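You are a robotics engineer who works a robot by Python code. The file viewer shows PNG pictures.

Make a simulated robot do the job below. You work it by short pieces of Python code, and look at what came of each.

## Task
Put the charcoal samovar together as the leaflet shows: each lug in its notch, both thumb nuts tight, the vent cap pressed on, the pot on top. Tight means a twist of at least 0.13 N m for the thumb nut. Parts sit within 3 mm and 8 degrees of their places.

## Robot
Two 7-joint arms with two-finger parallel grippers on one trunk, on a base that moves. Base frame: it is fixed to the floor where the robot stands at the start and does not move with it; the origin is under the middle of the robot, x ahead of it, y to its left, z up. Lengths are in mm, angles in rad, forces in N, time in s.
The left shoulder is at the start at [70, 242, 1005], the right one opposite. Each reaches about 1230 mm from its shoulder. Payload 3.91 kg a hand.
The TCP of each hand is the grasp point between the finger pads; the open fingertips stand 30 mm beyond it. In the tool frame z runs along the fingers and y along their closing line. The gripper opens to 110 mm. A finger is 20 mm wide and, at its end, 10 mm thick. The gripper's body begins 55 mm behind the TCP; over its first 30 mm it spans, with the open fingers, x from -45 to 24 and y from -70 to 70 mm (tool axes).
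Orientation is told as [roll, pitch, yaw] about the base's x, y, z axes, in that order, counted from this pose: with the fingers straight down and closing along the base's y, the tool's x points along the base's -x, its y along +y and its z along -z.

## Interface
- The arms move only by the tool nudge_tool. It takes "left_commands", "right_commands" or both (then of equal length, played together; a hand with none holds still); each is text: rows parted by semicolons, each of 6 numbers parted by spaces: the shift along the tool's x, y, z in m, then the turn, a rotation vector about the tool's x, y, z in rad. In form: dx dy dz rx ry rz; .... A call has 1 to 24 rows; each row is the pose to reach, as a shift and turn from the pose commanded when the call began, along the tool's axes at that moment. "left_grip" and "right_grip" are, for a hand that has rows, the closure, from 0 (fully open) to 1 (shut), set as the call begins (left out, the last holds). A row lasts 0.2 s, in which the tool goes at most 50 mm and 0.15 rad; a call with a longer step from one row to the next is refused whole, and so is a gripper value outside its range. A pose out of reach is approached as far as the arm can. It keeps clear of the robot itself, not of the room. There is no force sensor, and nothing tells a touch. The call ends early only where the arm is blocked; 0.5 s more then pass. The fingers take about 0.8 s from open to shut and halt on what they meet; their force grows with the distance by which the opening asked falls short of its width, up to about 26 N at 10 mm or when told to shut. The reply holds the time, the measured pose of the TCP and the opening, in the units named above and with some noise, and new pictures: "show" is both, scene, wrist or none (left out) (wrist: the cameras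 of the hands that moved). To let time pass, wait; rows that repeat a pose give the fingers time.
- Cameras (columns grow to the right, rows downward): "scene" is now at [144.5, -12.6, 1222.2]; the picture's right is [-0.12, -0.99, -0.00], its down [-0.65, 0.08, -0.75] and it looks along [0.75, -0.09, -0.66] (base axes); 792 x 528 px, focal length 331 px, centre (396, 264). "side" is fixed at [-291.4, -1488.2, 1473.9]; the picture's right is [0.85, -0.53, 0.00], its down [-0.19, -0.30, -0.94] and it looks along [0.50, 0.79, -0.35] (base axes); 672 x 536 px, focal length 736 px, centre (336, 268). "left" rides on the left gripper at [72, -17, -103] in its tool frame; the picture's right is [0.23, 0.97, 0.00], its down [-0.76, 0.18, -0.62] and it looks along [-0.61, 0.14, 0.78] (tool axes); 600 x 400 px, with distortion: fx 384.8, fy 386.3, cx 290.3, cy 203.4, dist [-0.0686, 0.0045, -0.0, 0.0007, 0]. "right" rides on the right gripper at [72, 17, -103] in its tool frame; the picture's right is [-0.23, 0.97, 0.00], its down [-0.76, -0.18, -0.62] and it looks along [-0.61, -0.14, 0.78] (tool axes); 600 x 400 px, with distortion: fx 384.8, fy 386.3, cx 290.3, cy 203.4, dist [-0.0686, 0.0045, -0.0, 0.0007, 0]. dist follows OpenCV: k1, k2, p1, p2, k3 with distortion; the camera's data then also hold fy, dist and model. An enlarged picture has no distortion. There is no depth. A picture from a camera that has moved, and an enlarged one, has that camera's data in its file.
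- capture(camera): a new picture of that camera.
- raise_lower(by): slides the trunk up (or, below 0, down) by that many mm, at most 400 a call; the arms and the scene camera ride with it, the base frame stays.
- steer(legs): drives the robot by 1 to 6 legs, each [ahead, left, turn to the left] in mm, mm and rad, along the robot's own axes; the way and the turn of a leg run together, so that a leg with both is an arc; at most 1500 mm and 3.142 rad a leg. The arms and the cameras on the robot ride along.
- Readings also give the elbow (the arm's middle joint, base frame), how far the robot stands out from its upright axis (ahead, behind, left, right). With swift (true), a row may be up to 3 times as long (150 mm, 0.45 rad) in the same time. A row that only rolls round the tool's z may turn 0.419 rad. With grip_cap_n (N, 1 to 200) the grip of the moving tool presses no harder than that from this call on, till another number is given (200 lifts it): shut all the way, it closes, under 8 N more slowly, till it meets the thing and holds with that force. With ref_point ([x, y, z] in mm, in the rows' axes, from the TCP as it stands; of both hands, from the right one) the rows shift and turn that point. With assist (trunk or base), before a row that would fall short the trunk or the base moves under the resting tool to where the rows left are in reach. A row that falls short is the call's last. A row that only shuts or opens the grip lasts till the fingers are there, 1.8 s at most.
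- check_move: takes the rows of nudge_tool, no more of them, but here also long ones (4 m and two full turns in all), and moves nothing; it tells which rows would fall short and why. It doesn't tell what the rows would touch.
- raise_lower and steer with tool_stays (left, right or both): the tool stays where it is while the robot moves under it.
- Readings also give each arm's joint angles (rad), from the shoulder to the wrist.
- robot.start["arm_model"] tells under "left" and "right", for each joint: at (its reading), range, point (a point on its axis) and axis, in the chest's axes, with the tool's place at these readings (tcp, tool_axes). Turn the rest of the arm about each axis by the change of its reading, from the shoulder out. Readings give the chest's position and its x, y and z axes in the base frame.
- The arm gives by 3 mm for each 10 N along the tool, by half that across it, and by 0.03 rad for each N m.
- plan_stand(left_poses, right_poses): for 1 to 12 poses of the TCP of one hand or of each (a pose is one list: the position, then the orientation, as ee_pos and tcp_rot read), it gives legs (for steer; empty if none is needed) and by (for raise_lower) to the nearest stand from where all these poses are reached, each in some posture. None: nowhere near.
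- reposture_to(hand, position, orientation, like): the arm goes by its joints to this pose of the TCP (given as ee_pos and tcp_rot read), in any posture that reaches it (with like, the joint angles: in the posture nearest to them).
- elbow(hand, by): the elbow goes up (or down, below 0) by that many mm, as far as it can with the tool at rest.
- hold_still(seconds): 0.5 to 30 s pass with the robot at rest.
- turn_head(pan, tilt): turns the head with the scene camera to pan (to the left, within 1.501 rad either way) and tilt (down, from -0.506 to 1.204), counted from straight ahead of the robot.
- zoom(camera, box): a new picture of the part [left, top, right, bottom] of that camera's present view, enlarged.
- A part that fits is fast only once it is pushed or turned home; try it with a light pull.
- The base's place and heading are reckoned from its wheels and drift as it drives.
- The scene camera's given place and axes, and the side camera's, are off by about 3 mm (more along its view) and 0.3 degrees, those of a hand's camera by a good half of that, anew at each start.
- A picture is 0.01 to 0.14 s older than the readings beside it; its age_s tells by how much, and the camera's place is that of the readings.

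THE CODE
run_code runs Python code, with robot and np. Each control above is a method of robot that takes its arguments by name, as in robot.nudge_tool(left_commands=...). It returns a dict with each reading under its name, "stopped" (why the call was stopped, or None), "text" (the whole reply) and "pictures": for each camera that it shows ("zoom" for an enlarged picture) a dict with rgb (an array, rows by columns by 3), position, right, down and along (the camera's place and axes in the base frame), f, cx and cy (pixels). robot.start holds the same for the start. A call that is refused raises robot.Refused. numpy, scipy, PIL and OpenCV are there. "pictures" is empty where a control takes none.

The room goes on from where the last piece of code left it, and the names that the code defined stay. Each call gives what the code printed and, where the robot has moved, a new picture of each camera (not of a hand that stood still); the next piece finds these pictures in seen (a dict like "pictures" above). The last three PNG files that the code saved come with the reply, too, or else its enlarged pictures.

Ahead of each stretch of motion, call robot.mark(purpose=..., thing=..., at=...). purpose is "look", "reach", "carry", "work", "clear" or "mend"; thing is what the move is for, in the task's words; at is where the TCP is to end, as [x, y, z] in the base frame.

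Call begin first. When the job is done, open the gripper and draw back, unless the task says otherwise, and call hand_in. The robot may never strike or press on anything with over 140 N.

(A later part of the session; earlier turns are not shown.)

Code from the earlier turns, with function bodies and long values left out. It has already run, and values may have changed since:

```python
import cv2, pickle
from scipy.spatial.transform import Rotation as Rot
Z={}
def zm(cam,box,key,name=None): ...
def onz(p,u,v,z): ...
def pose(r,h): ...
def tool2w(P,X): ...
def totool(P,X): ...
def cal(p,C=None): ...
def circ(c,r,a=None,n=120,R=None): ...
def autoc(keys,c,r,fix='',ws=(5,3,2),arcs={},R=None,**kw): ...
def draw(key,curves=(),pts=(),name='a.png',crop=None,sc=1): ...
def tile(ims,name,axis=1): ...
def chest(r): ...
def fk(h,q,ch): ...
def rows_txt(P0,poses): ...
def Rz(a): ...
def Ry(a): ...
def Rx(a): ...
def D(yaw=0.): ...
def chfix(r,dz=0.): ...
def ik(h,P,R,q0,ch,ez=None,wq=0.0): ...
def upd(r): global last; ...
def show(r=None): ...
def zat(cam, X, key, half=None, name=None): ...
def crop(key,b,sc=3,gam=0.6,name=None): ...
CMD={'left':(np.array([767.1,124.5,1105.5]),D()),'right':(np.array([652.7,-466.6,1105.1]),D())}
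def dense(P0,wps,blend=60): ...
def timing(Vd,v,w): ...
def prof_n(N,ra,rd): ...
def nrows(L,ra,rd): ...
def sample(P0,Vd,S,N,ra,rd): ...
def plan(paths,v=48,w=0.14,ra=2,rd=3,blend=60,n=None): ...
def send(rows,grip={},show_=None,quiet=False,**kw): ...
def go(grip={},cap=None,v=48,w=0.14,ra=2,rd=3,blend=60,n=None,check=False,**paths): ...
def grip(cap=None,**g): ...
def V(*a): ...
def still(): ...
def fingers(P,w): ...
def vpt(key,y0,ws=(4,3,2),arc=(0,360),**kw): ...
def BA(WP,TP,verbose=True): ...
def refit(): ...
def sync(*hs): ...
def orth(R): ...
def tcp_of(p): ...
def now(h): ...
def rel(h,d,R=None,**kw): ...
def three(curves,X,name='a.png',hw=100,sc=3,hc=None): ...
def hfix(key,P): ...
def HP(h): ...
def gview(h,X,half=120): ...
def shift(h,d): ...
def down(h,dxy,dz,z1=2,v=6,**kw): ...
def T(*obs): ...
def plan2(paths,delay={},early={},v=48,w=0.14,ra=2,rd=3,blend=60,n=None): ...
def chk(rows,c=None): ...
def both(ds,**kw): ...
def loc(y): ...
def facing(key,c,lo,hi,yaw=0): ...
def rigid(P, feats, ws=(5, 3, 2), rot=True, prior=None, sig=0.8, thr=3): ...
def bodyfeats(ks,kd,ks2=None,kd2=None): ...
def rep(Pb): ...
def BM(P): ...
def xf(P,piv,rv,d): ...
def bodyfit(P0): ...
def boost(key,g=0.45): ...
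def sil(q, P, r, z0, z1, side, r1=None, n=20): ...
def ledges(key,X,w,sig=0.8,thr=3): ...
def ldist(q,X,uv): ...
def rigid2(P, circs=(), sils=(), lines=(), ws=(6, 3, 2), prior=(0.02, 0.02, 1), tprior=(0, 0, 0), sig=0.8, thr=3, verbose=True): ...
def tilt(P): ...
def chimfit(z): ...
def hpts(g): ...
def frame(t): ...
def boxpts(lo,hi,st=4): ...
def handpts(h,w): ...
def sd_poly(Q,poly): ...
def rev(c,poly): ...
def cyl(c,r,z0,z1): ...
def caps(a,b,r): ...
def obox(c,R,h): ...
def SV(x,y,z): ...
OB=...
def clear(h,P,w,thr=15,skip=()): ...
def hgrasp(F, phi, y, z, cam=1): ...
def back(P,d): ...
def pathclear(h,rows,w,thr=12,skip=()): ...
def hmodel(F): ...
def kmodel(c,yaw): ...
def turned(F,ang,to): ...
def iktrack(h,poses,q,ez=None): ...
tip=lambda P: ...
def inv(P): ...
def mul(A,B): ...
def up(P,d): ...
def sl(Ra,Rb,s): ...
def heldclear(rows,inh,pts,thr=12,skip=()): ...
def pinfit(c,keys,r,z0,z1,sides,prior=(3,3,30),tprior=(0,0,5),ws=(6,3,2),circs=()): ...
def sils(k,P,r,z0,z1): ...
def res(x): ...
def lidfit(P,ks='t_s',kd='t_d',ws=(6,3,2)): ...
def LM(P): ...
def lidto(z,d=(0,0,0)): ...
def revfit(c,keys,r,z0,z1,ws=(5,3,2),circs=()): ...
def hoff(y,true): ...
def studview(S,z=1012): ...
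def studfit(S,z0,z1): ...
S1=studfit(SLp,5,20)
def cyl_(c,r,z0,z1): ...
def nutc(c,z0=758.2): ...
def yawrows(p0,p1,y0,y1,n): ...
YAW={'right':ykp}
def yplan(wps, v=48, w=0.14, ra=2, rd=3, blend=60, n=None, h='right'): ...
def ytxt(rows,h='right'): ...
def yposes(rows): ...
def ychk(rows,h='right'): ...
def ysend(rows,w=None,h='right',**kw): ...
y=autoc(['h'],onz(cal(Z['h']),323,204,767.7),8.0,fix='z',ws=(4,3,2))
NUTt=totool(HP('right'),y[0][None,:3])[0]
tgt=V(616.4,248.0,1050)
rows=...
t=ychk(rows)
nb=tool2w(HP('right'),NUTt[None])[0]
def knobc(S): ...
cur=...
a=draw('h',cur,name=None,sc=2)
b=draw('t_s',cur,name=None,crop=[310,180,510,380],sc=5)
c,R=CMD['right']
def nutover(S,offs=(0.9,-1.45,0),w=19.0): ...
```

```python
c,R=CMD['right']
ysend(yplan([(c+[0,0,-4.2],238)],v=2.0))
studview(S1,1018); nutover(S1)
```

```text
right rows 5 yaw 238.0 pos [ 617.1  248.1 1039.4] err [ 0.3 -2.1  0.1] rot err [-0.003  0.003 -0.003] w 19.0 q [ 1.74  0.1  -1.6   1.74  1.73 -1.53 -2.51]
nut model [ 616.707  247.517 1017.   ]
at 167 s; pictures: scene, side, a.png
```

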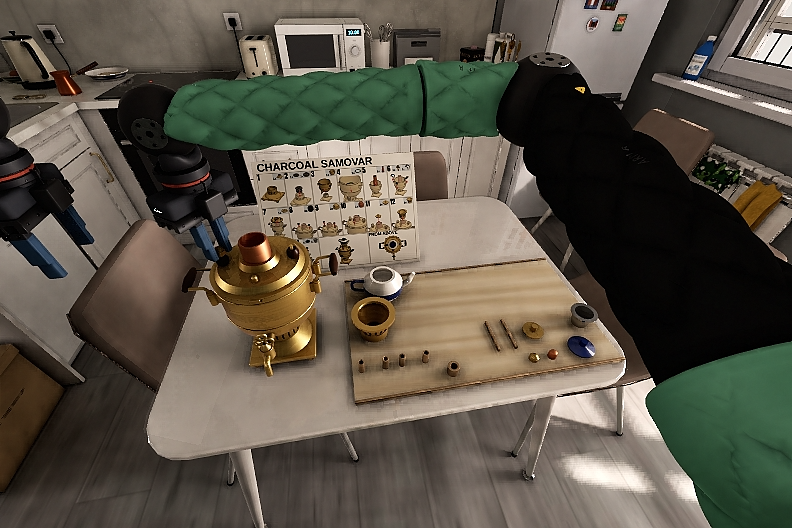

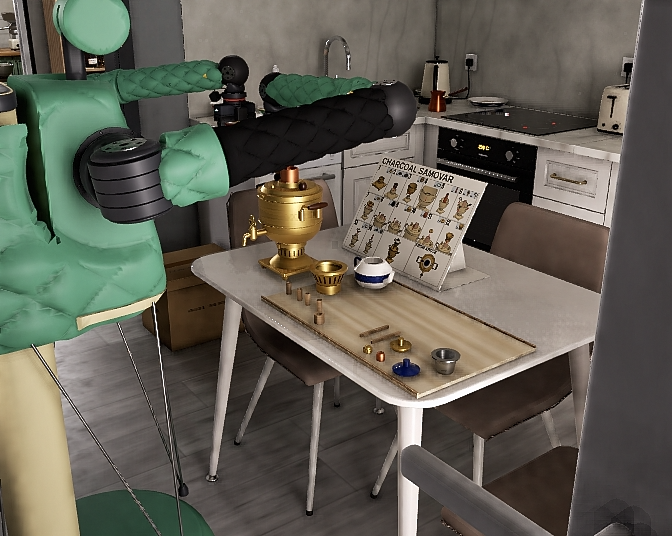

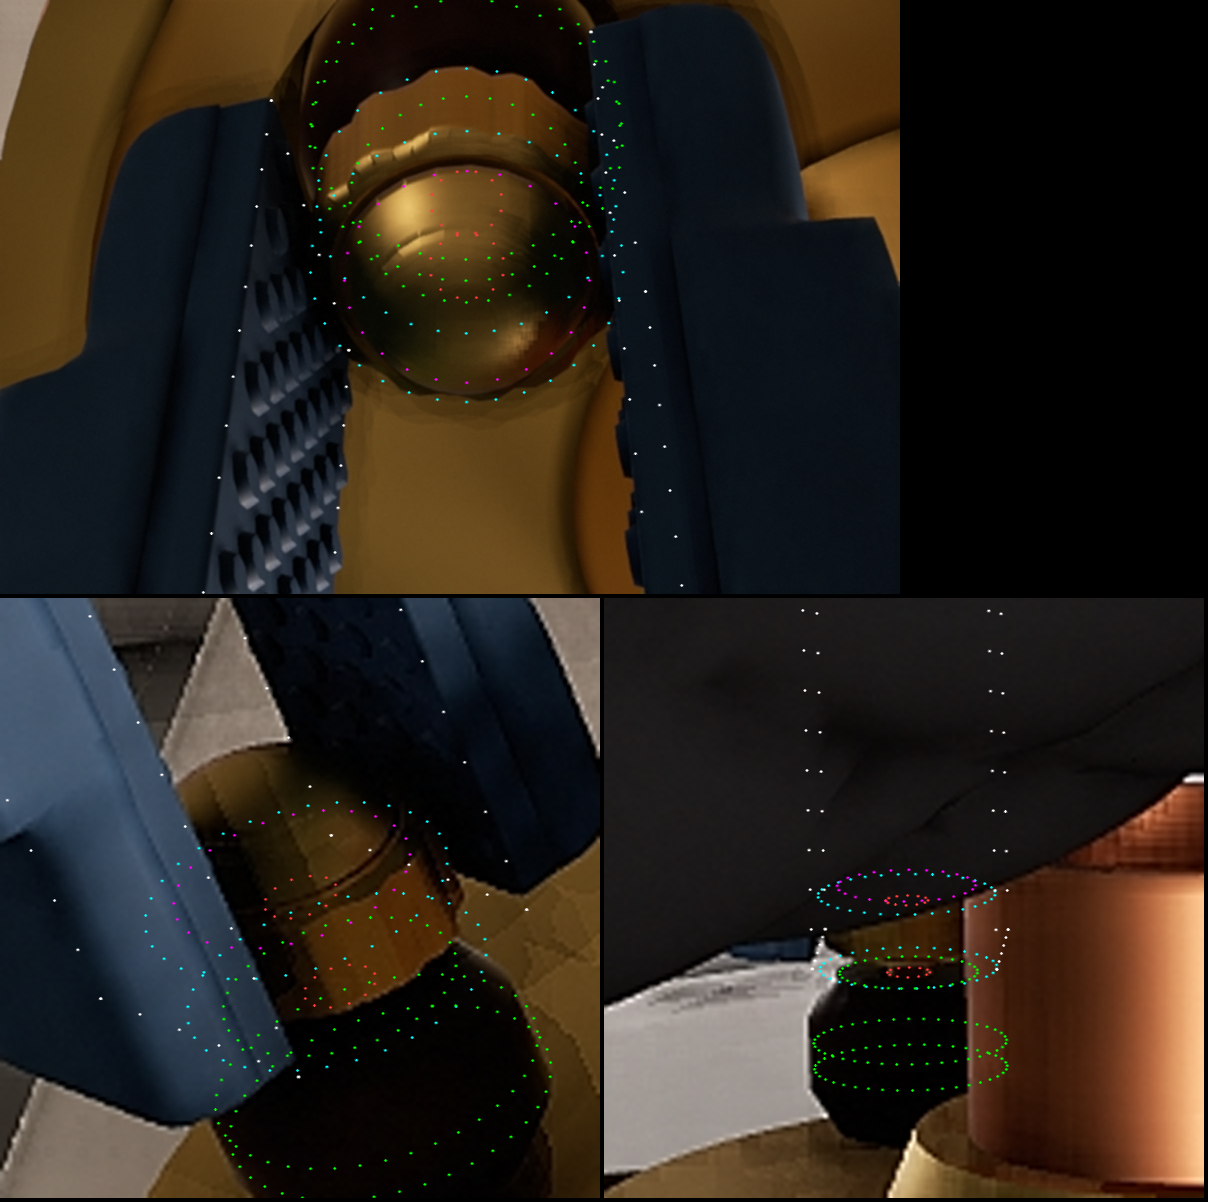

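```python
def tapref(key):
    zat('scene',SV(-30,0,900),key,130)
def screw(deg,ecc=(-1.6,0.0),w=0.28,h='right',ra=2,rd=2):
    # clockwise (seen from above) by deg about the axis at ecc in the tool frame
    a=np.radians(deg); N=nrows(abs(a)/w,ra,rd); s=np.cumsum(prof_n(N,ra,rd)); s=s/s[-1]*a
    txt='; '.join('0 0 0 0 0 %.5f'%x for x in s)
    c,R=CMD[h]; e=V(ecc[0],ecc[1],0); axis=c+R@e
    kw={'ref_point':[float(ecc[0]),float(ecc[1]),0.]} if np.hypot(*ecc)>0 else {}
    r=upd(robot.nudge_tool(**{h+'_commands':txt},**kw))
    YAW[h]-=a; R2=D(YAW[h]); CMD[h]=(axis-R2@e,R2); P=pose(r,h)
    print(h,'rows',N,'yaw',round(np.degrees(YAW[h]),1),'pos',P[0],'err',(P[0]-CMD[h][0]).round(1),'rot err',Rot.from_matrix(P[1]@CMD[h][1].T).as_rotvec().round(4),'w',r[h+'_gripper_width'],'q',np.round(r[h+'_joint angles'],2))
    if r.get('stopped'): print('STOPPED:',r['stopped']); print(r['text'])
    return r
NB=[230,95,350,195]
zm('right',NB,'nut_a'); zat('side',SV(0,0,870),'ref_d',90)
robot.mark(purpose='work',thing='first thumb nut',at=[float(x) for x in CMD['right'][0]])
try:
    screw(230)
except robot.Refused as e: print('refused',e)
zm('right',NB,'nut_b'); zat('side',SV(0,0,870),'now_d',90)
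studview(S1,1018); nutover(S1,(0.4,-1.0,0))
tile([np.asarray(Z['nut_a']['rgb']),np.asarray(Z['nut_b']['rgb'])],'b.png')
```

```text
right rows 17 yaw 8.0 pos [ 614.7  247.7 1038.8] err [ 0.3 -0.9 -0.5] rot err [0.004 0.002 0.002] w 19.0 q [ 2.02  0.05 -1.88  1.75  1.97 -1.23  1.42]
nut model [ 616.351  247.652 1017.   ]
at 171 s; pictures: scene, right, side, a.png, b.png
```

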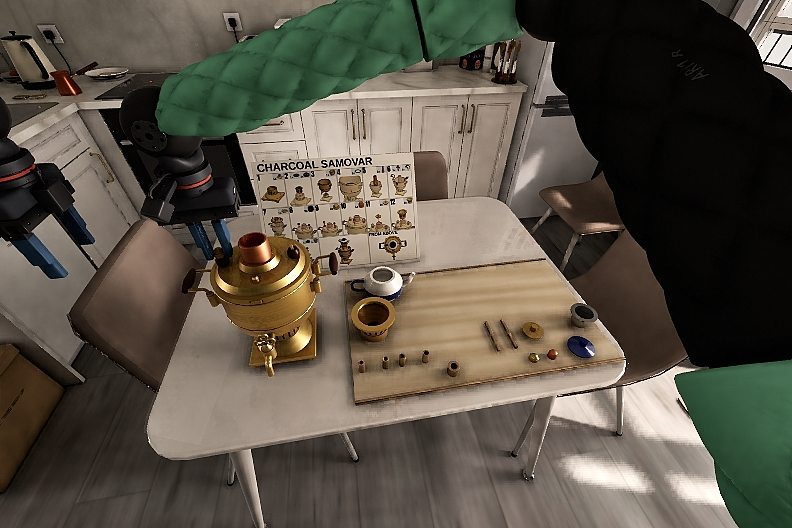

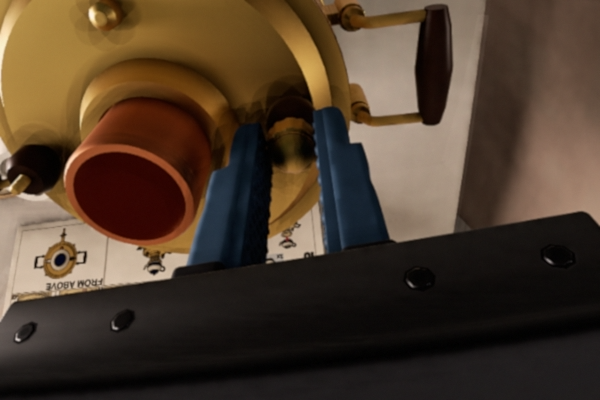

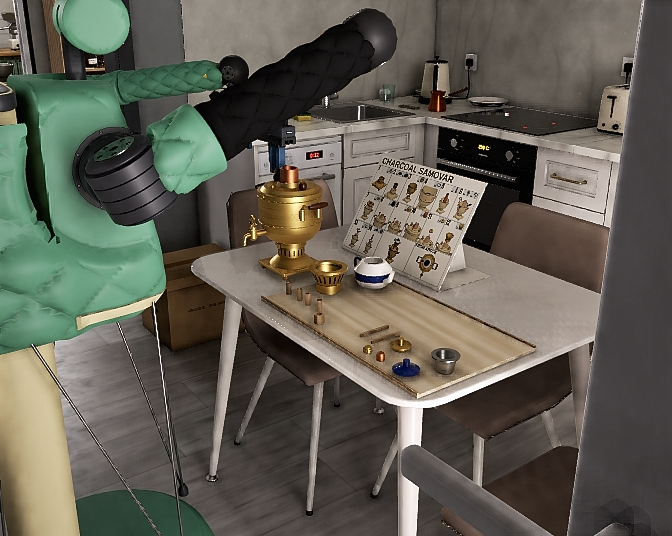

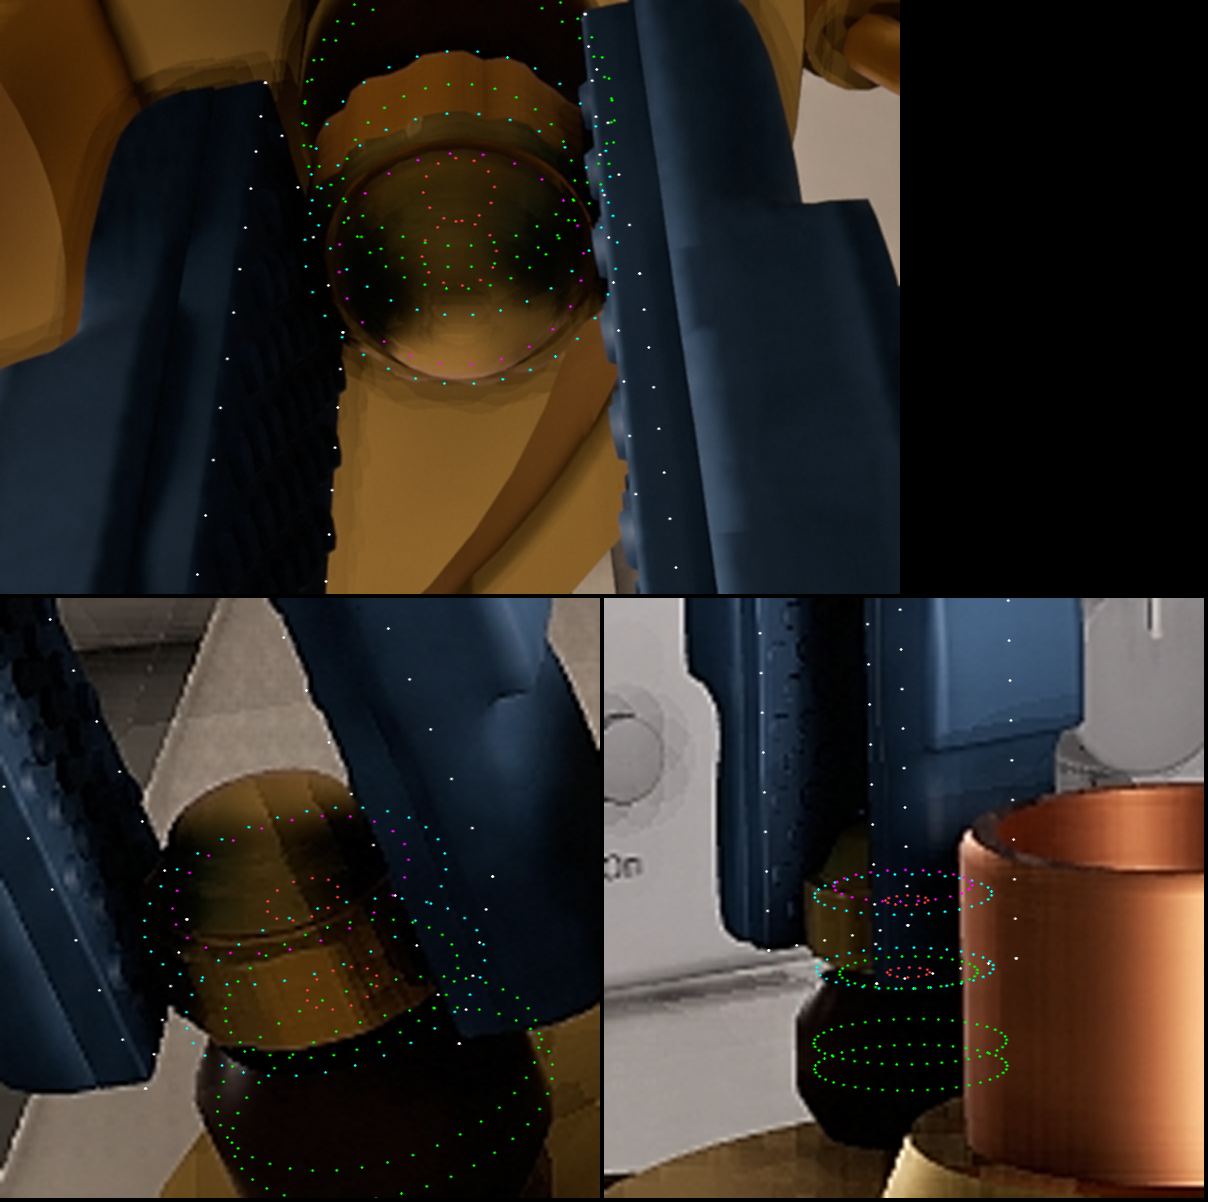

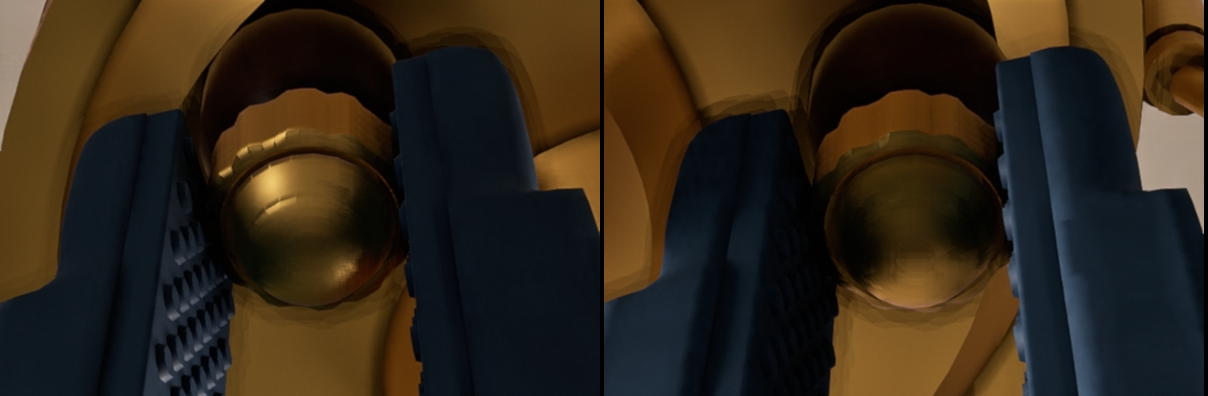

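```python
Z['nut_a']=Z['nut_b']
screw(82,w=0.22)
zm('right',NB,'nut_b'); zat('side',SV(0,0,870),'now_d',90)
studview(S1,1018); nutover(S1,(0.4,-1.0,0))
def nutcmp():
    f=lambda k: cv2.resize(np.clip(255*(np.asarray(Z[k]['rgb'])[60:330,170:450]/255.)**0.6,0,255).astype(np.uint8),None,fx=2,fy=2,interpolation=cv2.INTER_CUBIC)
    tile([f('nut_a'),f('nut_b')],'b.png',0)
nutcmp()
```

```text
right rows 9 yaw -74.0 pos [ 615.   249.6 1037.5] err [-0.5 -0.8 -1.8] rot err [0.002 0.003 0.001] w 19.0 q [ 2.2  -0.03 -2.06  1.74  2.19 -1.04  2.73]
nut model [ 616.163  247.818 1017.   ]
at 173 s; pictures: scene, right, side, a.png, b.png
```

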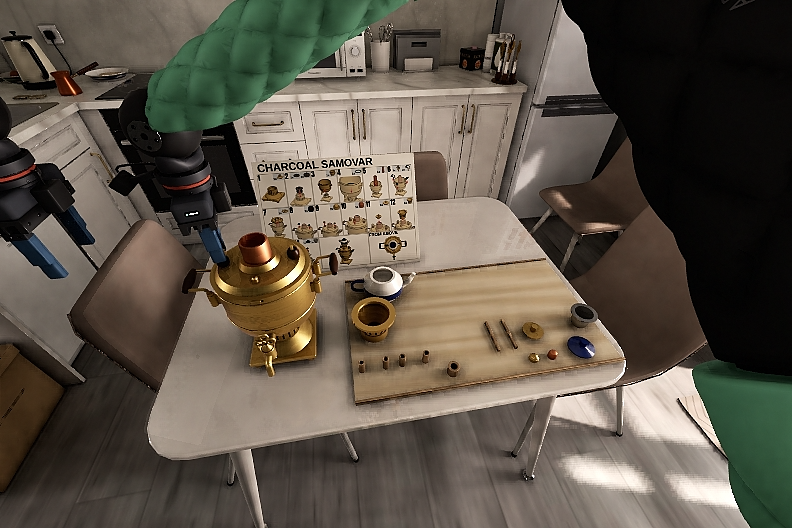

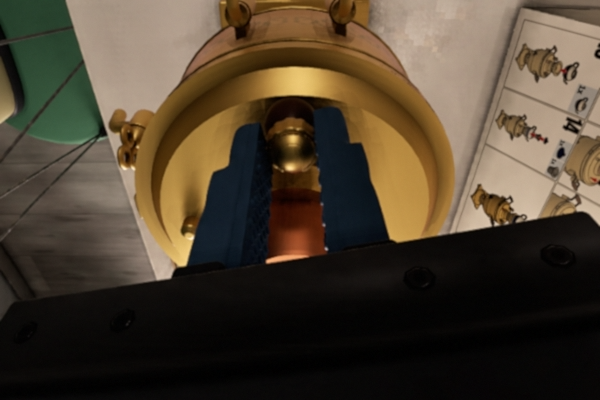

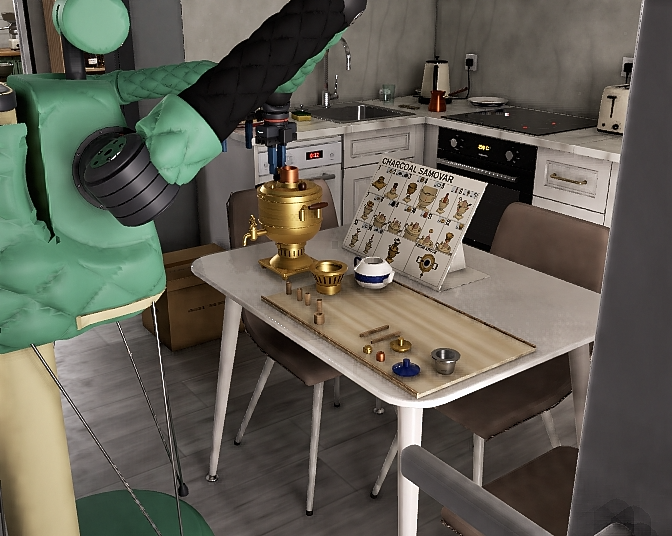

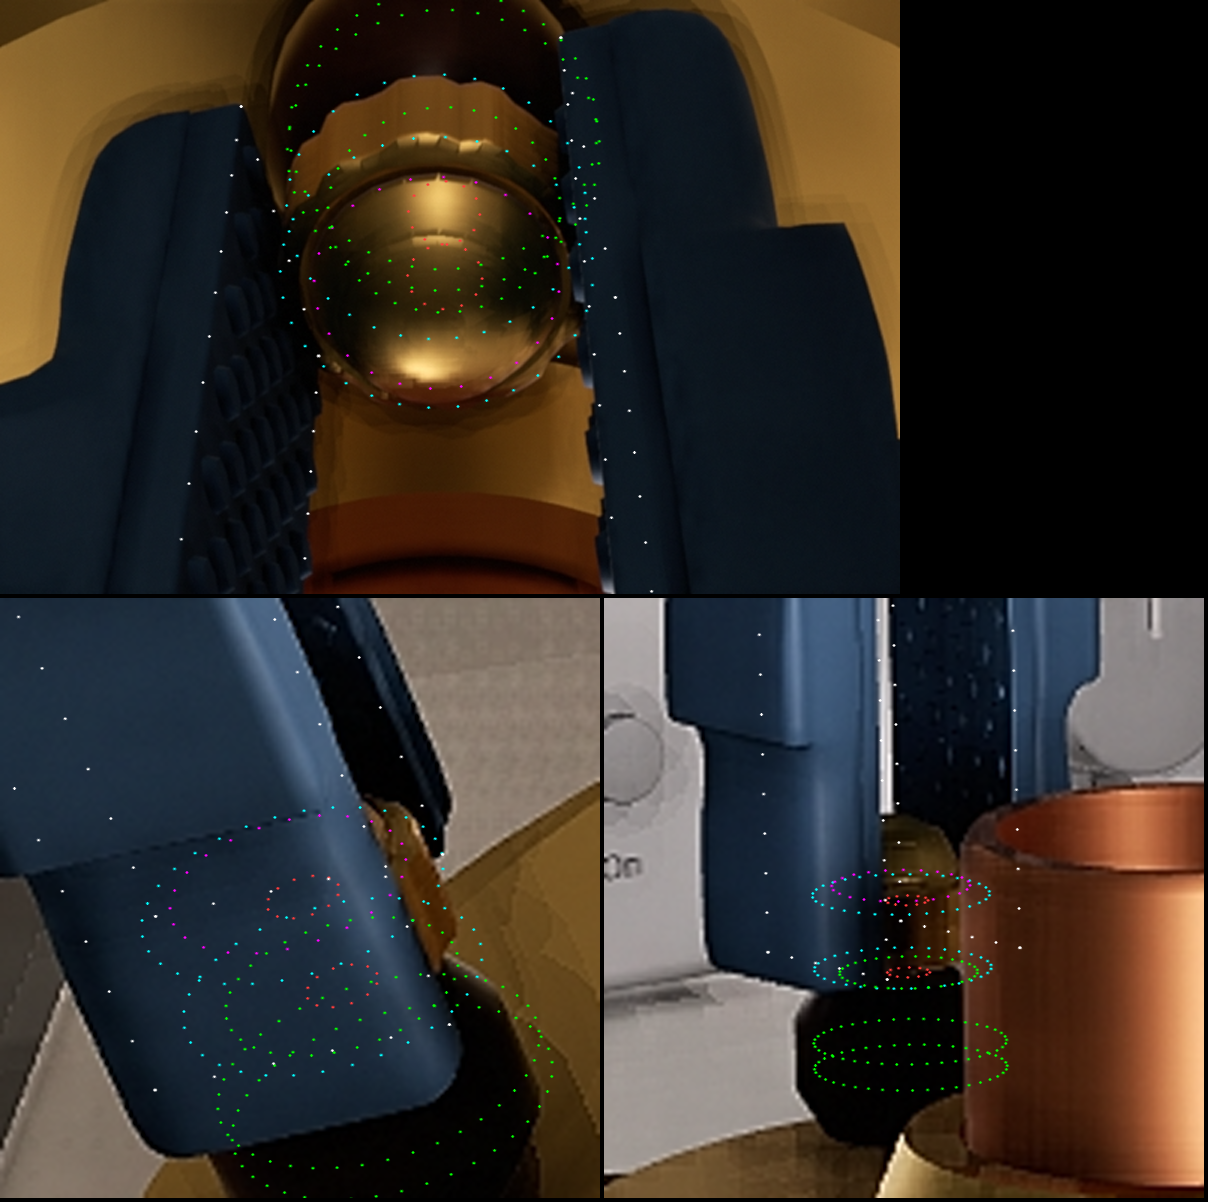

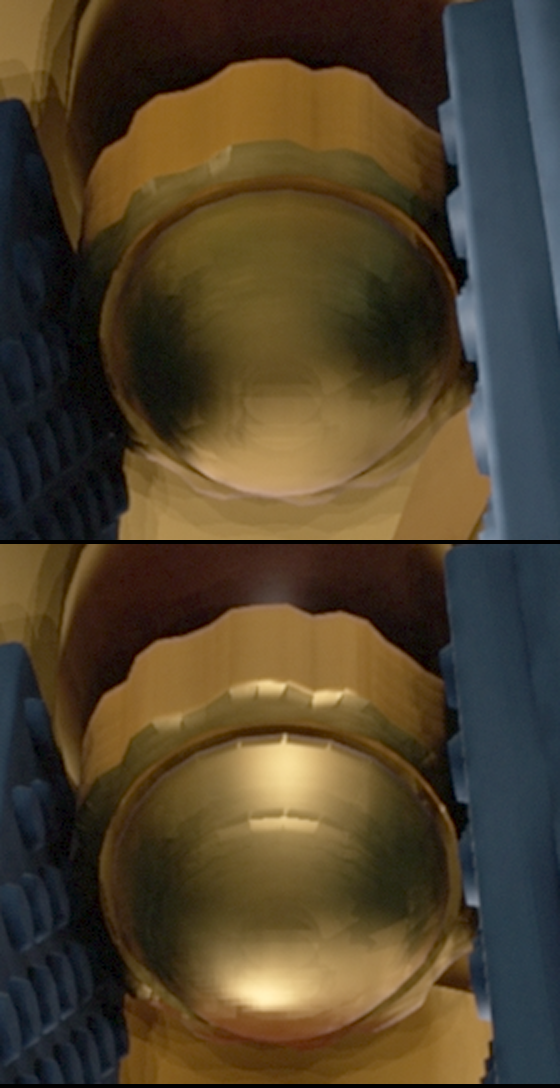

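```python
print(clear('right',(CMD['right'][0],D(0)),28,thr=10))
grip(right=28)
screw(-300,w=0.4)
grip(right=0)
zm('right',NB,'nut_a')
screw(100,w=0.25)
zm('right',NB,'nut_b'); nutcmp()
studview(S1,1018); nutover(S1,(0.4,-1.0,0))
```

```text
[(2.3, 'f-', 'knobL'), (6.3, 'f+', 'knobL'), (9.2, 'f-', 'studL'), (9.3, 'f-', 'chim')]
right rows 1 pos [ 615.7  248.6 1037.6] err [ 0.2 -1.8 -1.7] rot err [0.002 0.005 0.001] w 28.2 q [ 2.19 -0.03 -2.06  1.74  2.19 -1.05  2.73] el [519.4, -192.7, 1462.9]
right rows 15 yaw 226.0 pos [ 617.1  248.9 1037.3] err [ 0.  -1.1 -2. ] rot err [-0.004  0.005  0.001] w 28.2 q [ 1.75  0.1  -1.61  1.74  1.74 -1.52 -2.31]
right rows 1 pos [ 617.1  249.1 1037.6] err [ 0.  -0.9 -1.7] rot err [-0.005  0.005  0.001] w 18.2 q [ 1.75  0.09 -1.61  1.74  1.74 -1.52 -2.31] el [601.2, -255.2, 1252.7]
right rows 9 yaw 126.0 pos [ 617.   245.2 1036.5] err [ 0.1 -2.3 -2.8] rot err [ 0.001 -0.002 -0.004] w 17.5 q [ 1.84  0.09 -1.7   1.75  1.81 -1.42 -0.58]
nut model [ 616.522  247.932 1017.   ]
at 180 s; pictures: scene, right, side, b.png, a.png
```

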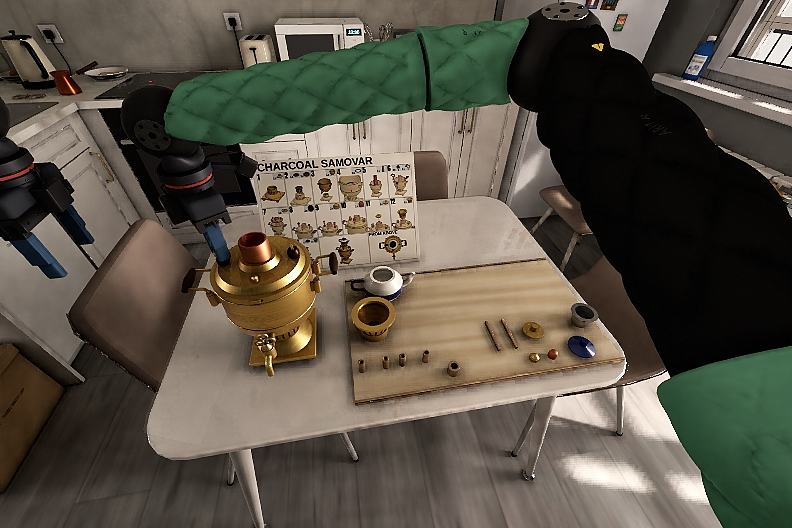

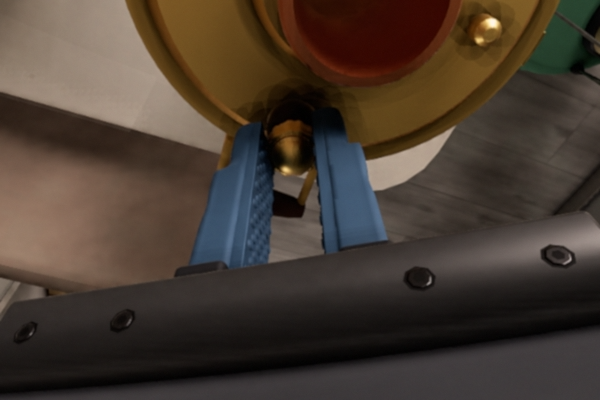

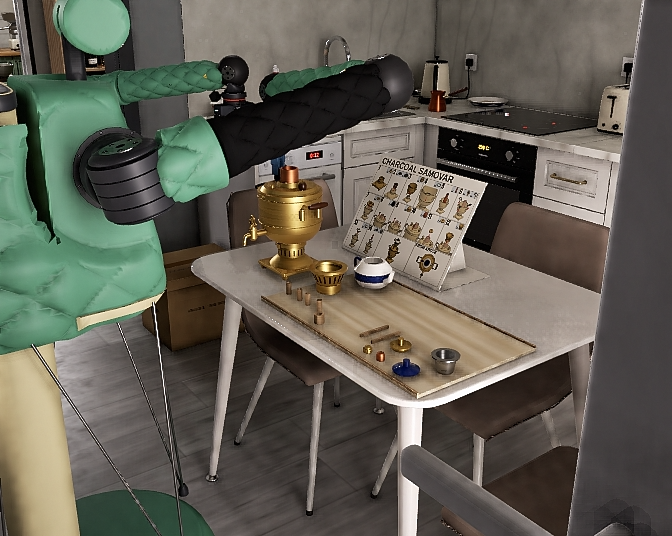

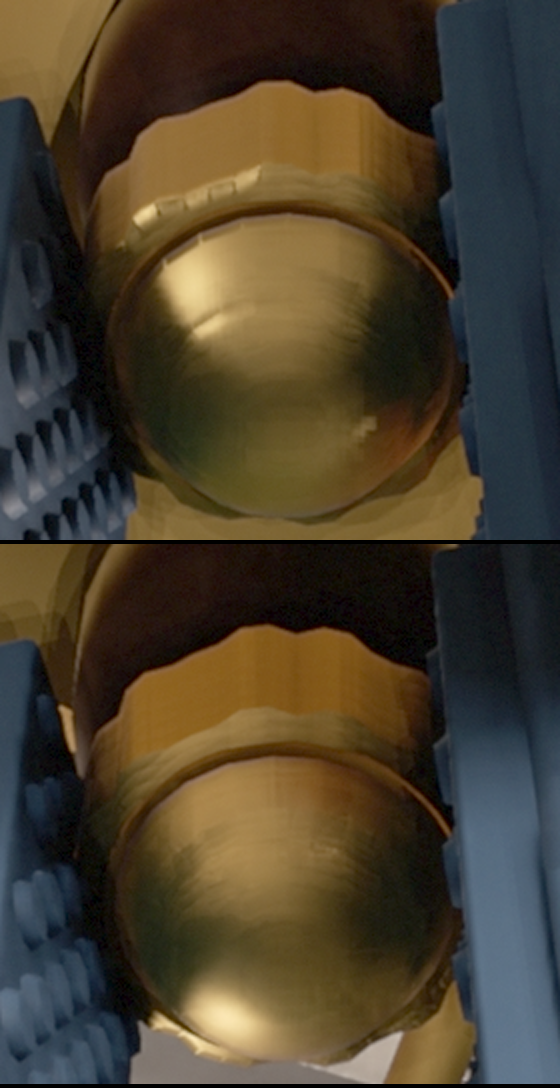

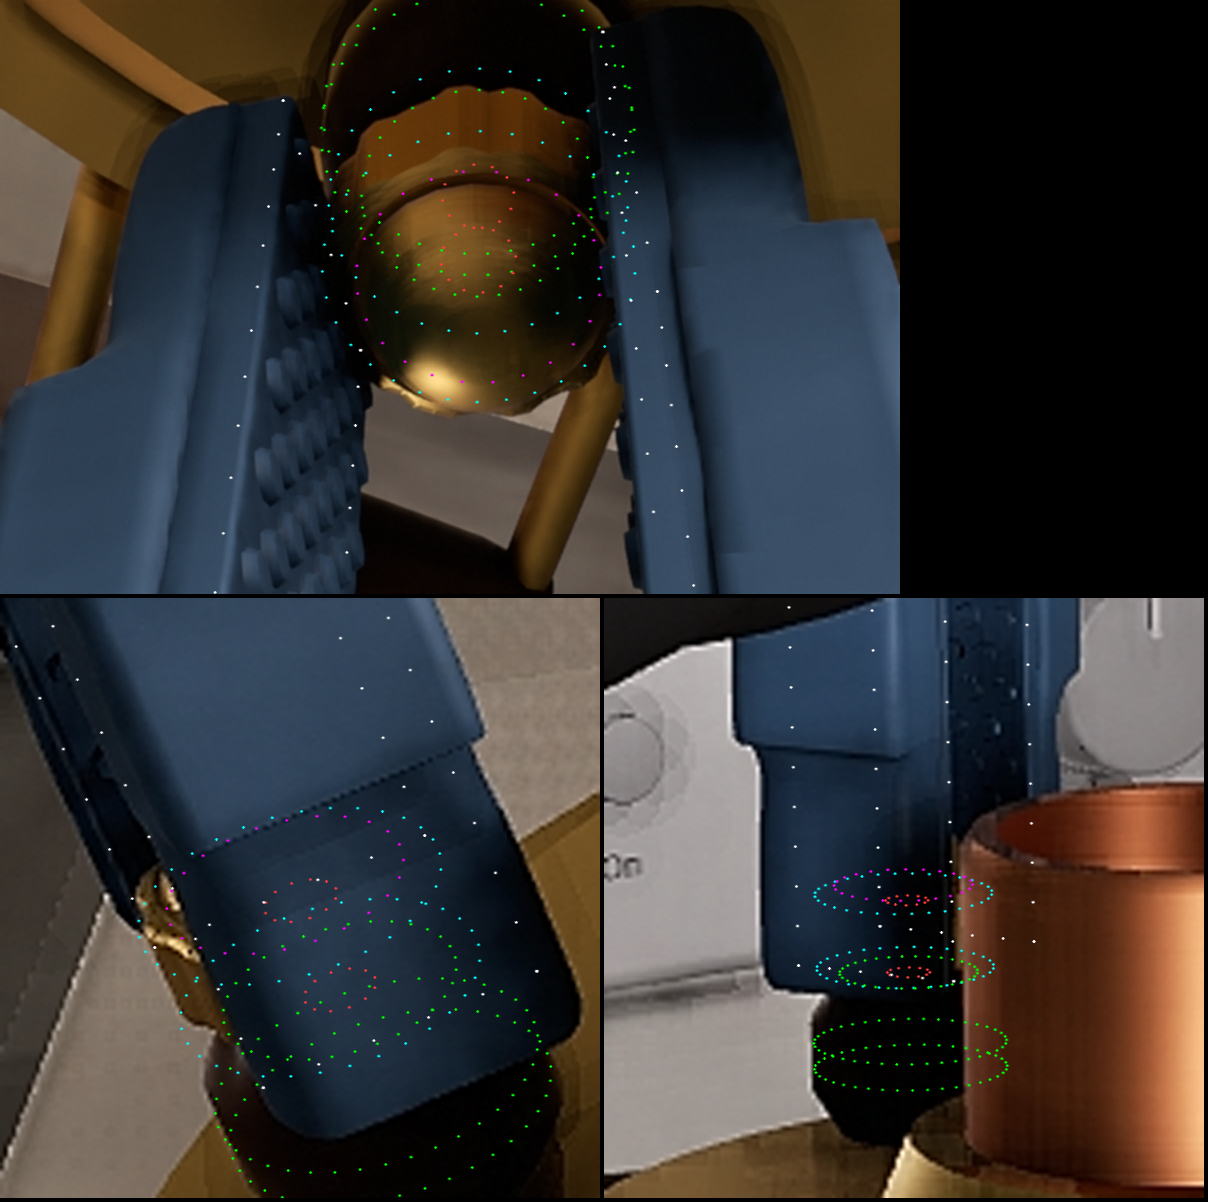

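```python
Z['nut_0']=Z['nut_a']; Z['nut_a']=Z['nut_b']
screw(35,w=0.15)
zm('right',NB,'nut_b'); nutcmp()
zat('side',SV(0,0,870),'now_d',90)
A=np.asarray(Z['ref_d']['rgb']).astype(float);B=np.asarray(Z['now_d']['rgb']).astype(float)
tile([np.asarray(Z['now_d']['rgb']),np.clip(np.abs(A-B)*3,0,255).astype(np.uint8)],'a.png')
```

```text
right rows 6 yaw 91.0 pos [ 616.5  245.  1036.3] err [ 0.5 -2.2 -3. ] rot err [ 0.005  0.001 -0.   ] w 17.5 q [ 1.88  0.09 -1.75  1.75  1.84 -1.37  0.02]
at 181 s; pictures: scene, right, side, b.png, a.png
```

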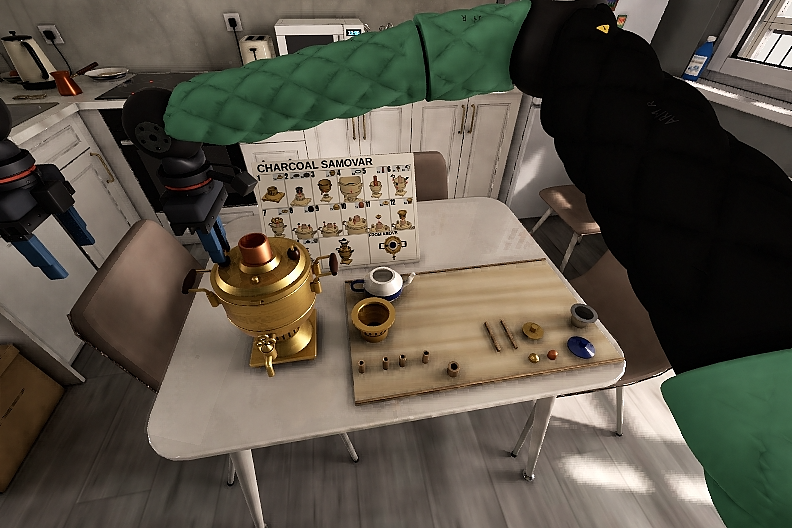

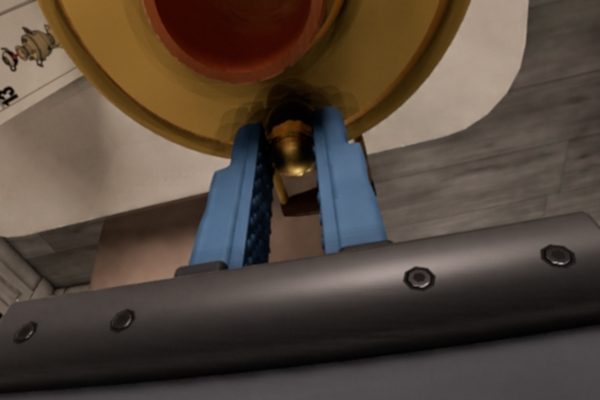

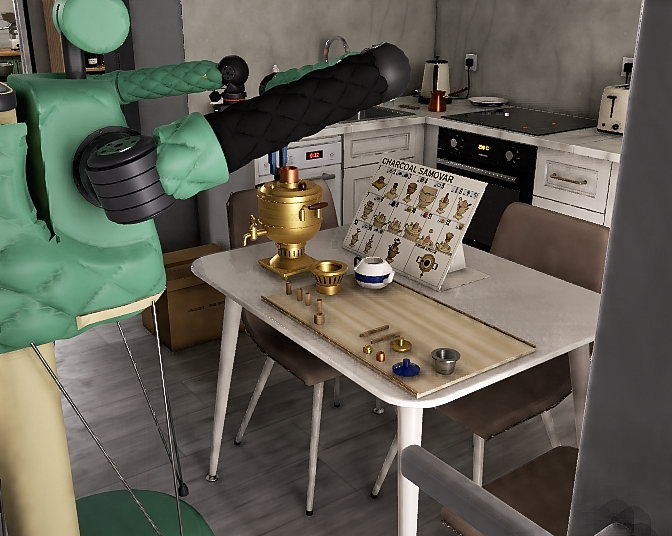

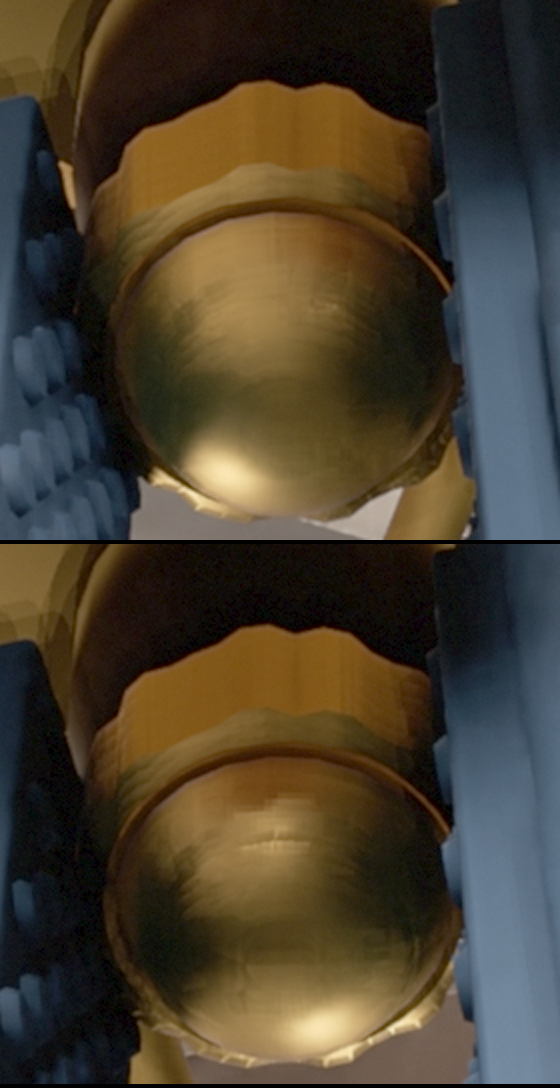

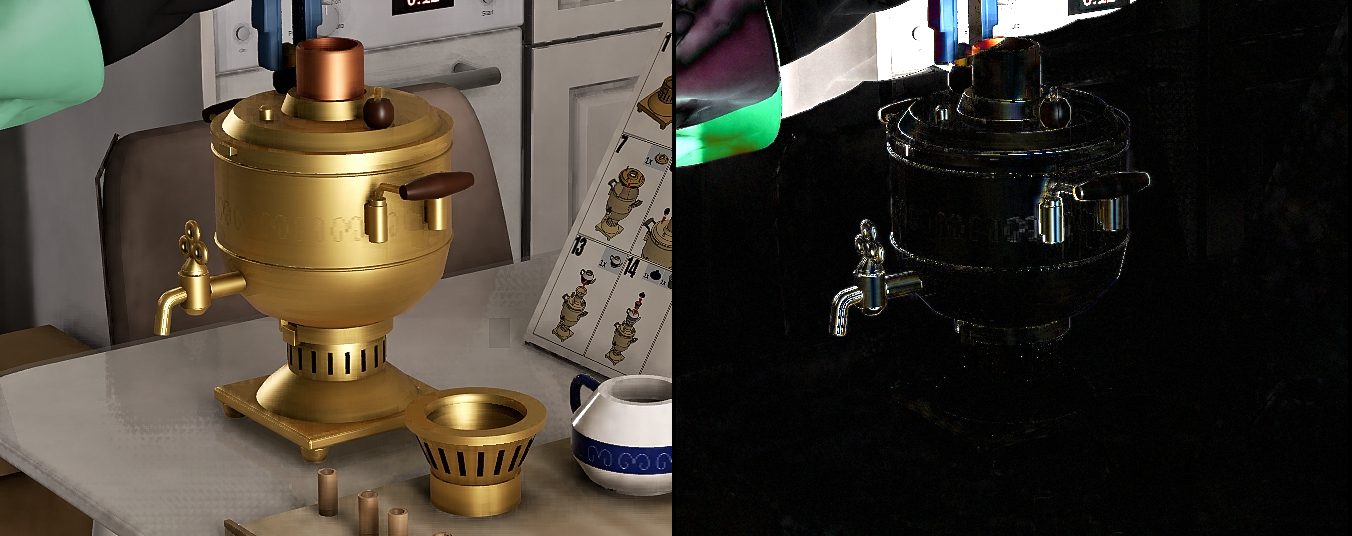

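```python
Z['nut_a']=Z['nut_b']
screw(83,w=0.25)
zm('right',NB,'nut_b'); nutcmp()
studview(S1,1018); nutover(S1,(0.4,-1.0,0),17.5)
```

```text
right rows 8 yaw 8.0 pos [ 615.6  247.  1036.4] err [ 1.2 -1.6 -2.9] rot err [-0.001 -0.001 -0.006] w 17.5 q [ 2.01  0.05 -1.87  1.75  1.96 -1.24  1.43]
nut model [ 616.351  247.652 1017.   ]
at 183 s; pictures: scene, right, side, b.png, a.png
```

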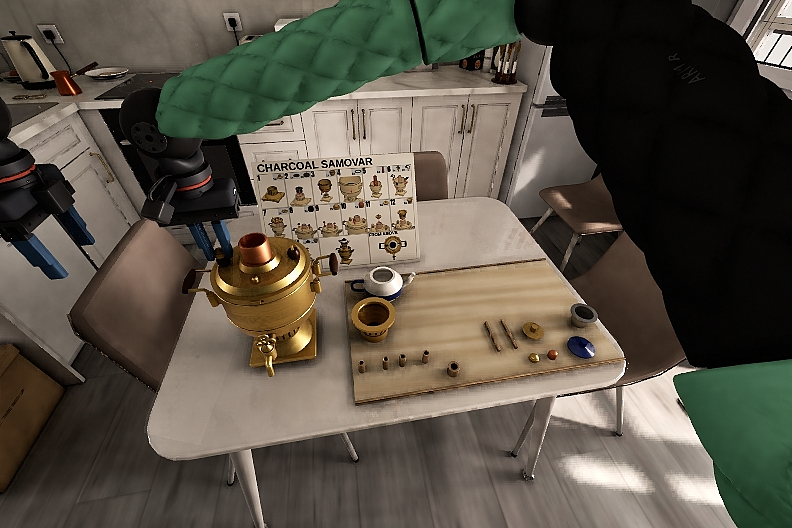

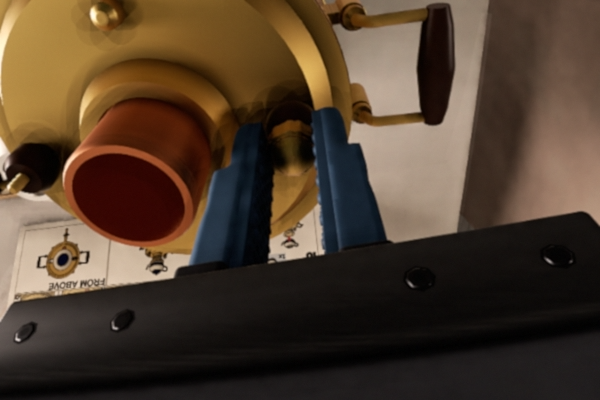

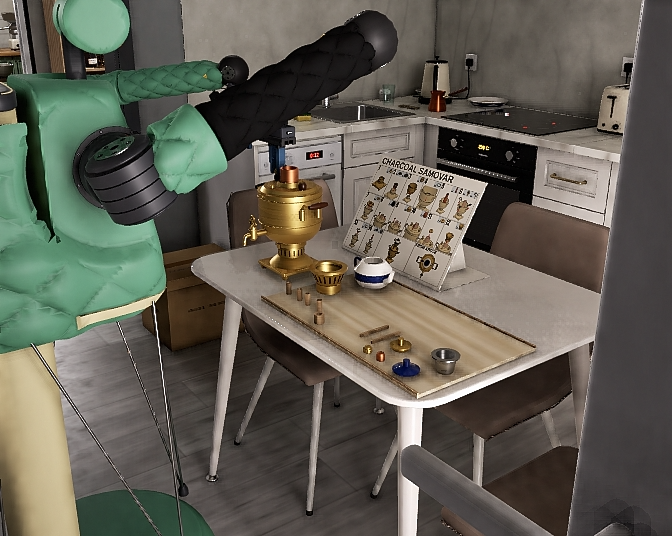

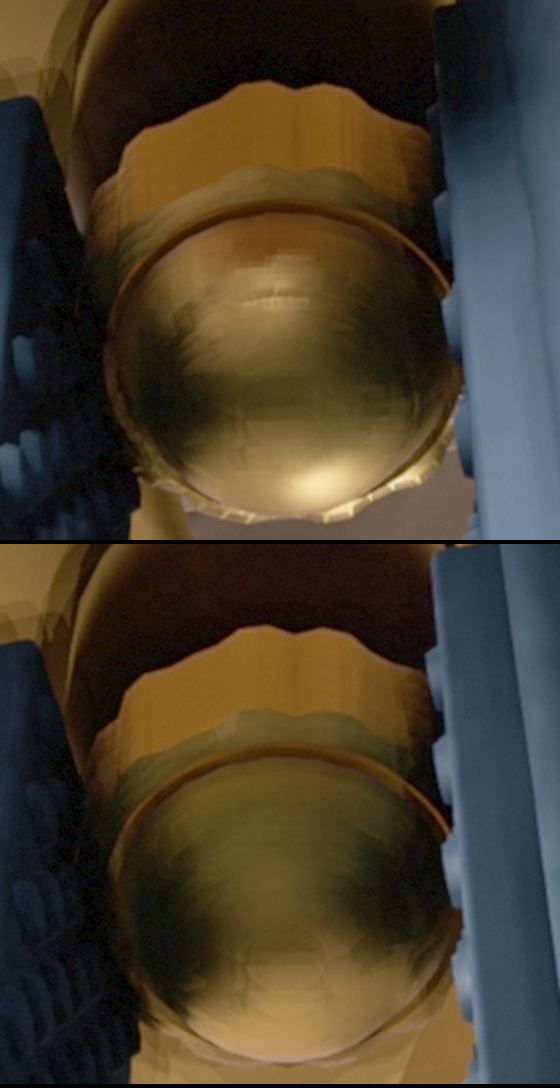

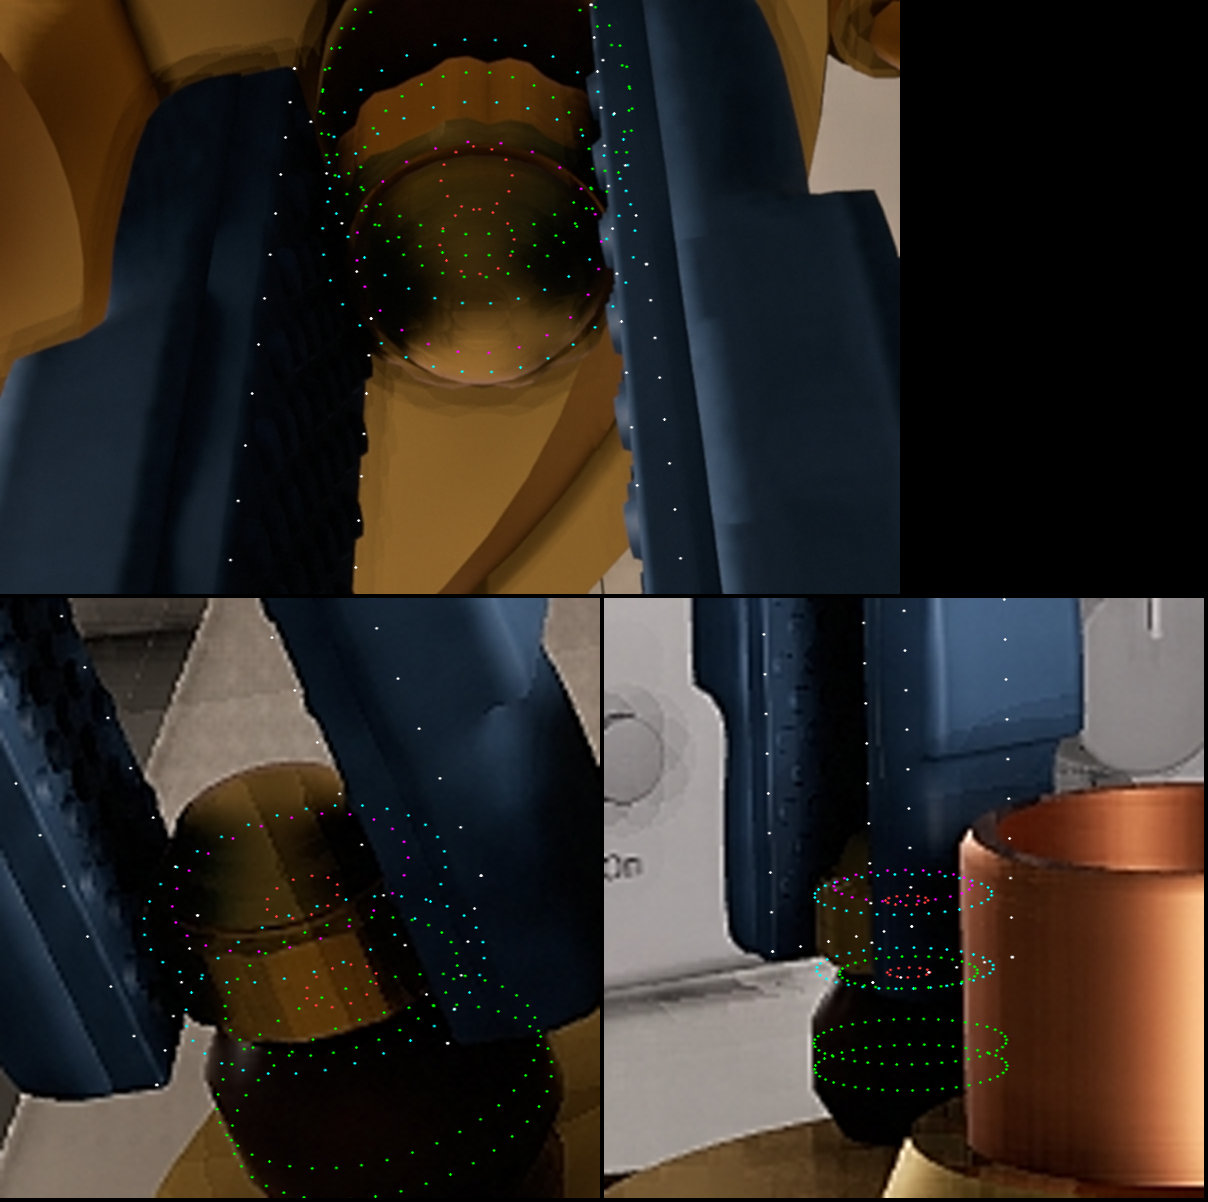

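```python
import glob,os
print(os.listdir('.')[:30])
zat('side',V(S1[0],S1[1],1008),'g_d'); zat('scene',V(S1[0],S1[1],1008),'g_s')
def big(k,hw=50,sc=8,gam=0.55):
    im=np.asarray(Z[k]['rgb']); H,Wd=im.shape[:2]; im=im[H//2-hw:H//2+hw,Wd//2-hw:Wd//2+hw]
    return cv2.resize(np.clip(255*(im/255.)**gam,0,255).astype(np.uint8),None,fx=sc,fy=sc,interpolation=cv2.INTER_CUBIC)
tile([big('g_d',50,7),big('g_s',70,5)],'a.png')
```

```text
['leaf2.png', 'now.json', '.link', 'leaf.png', '.new', 'a.png', 'leaf1.png', '.mark', 'c.png', '.shown', 'printed.txt', 'leaf3.png', 'pics', 'b.png']
at 183 s; pictures: a.png
```

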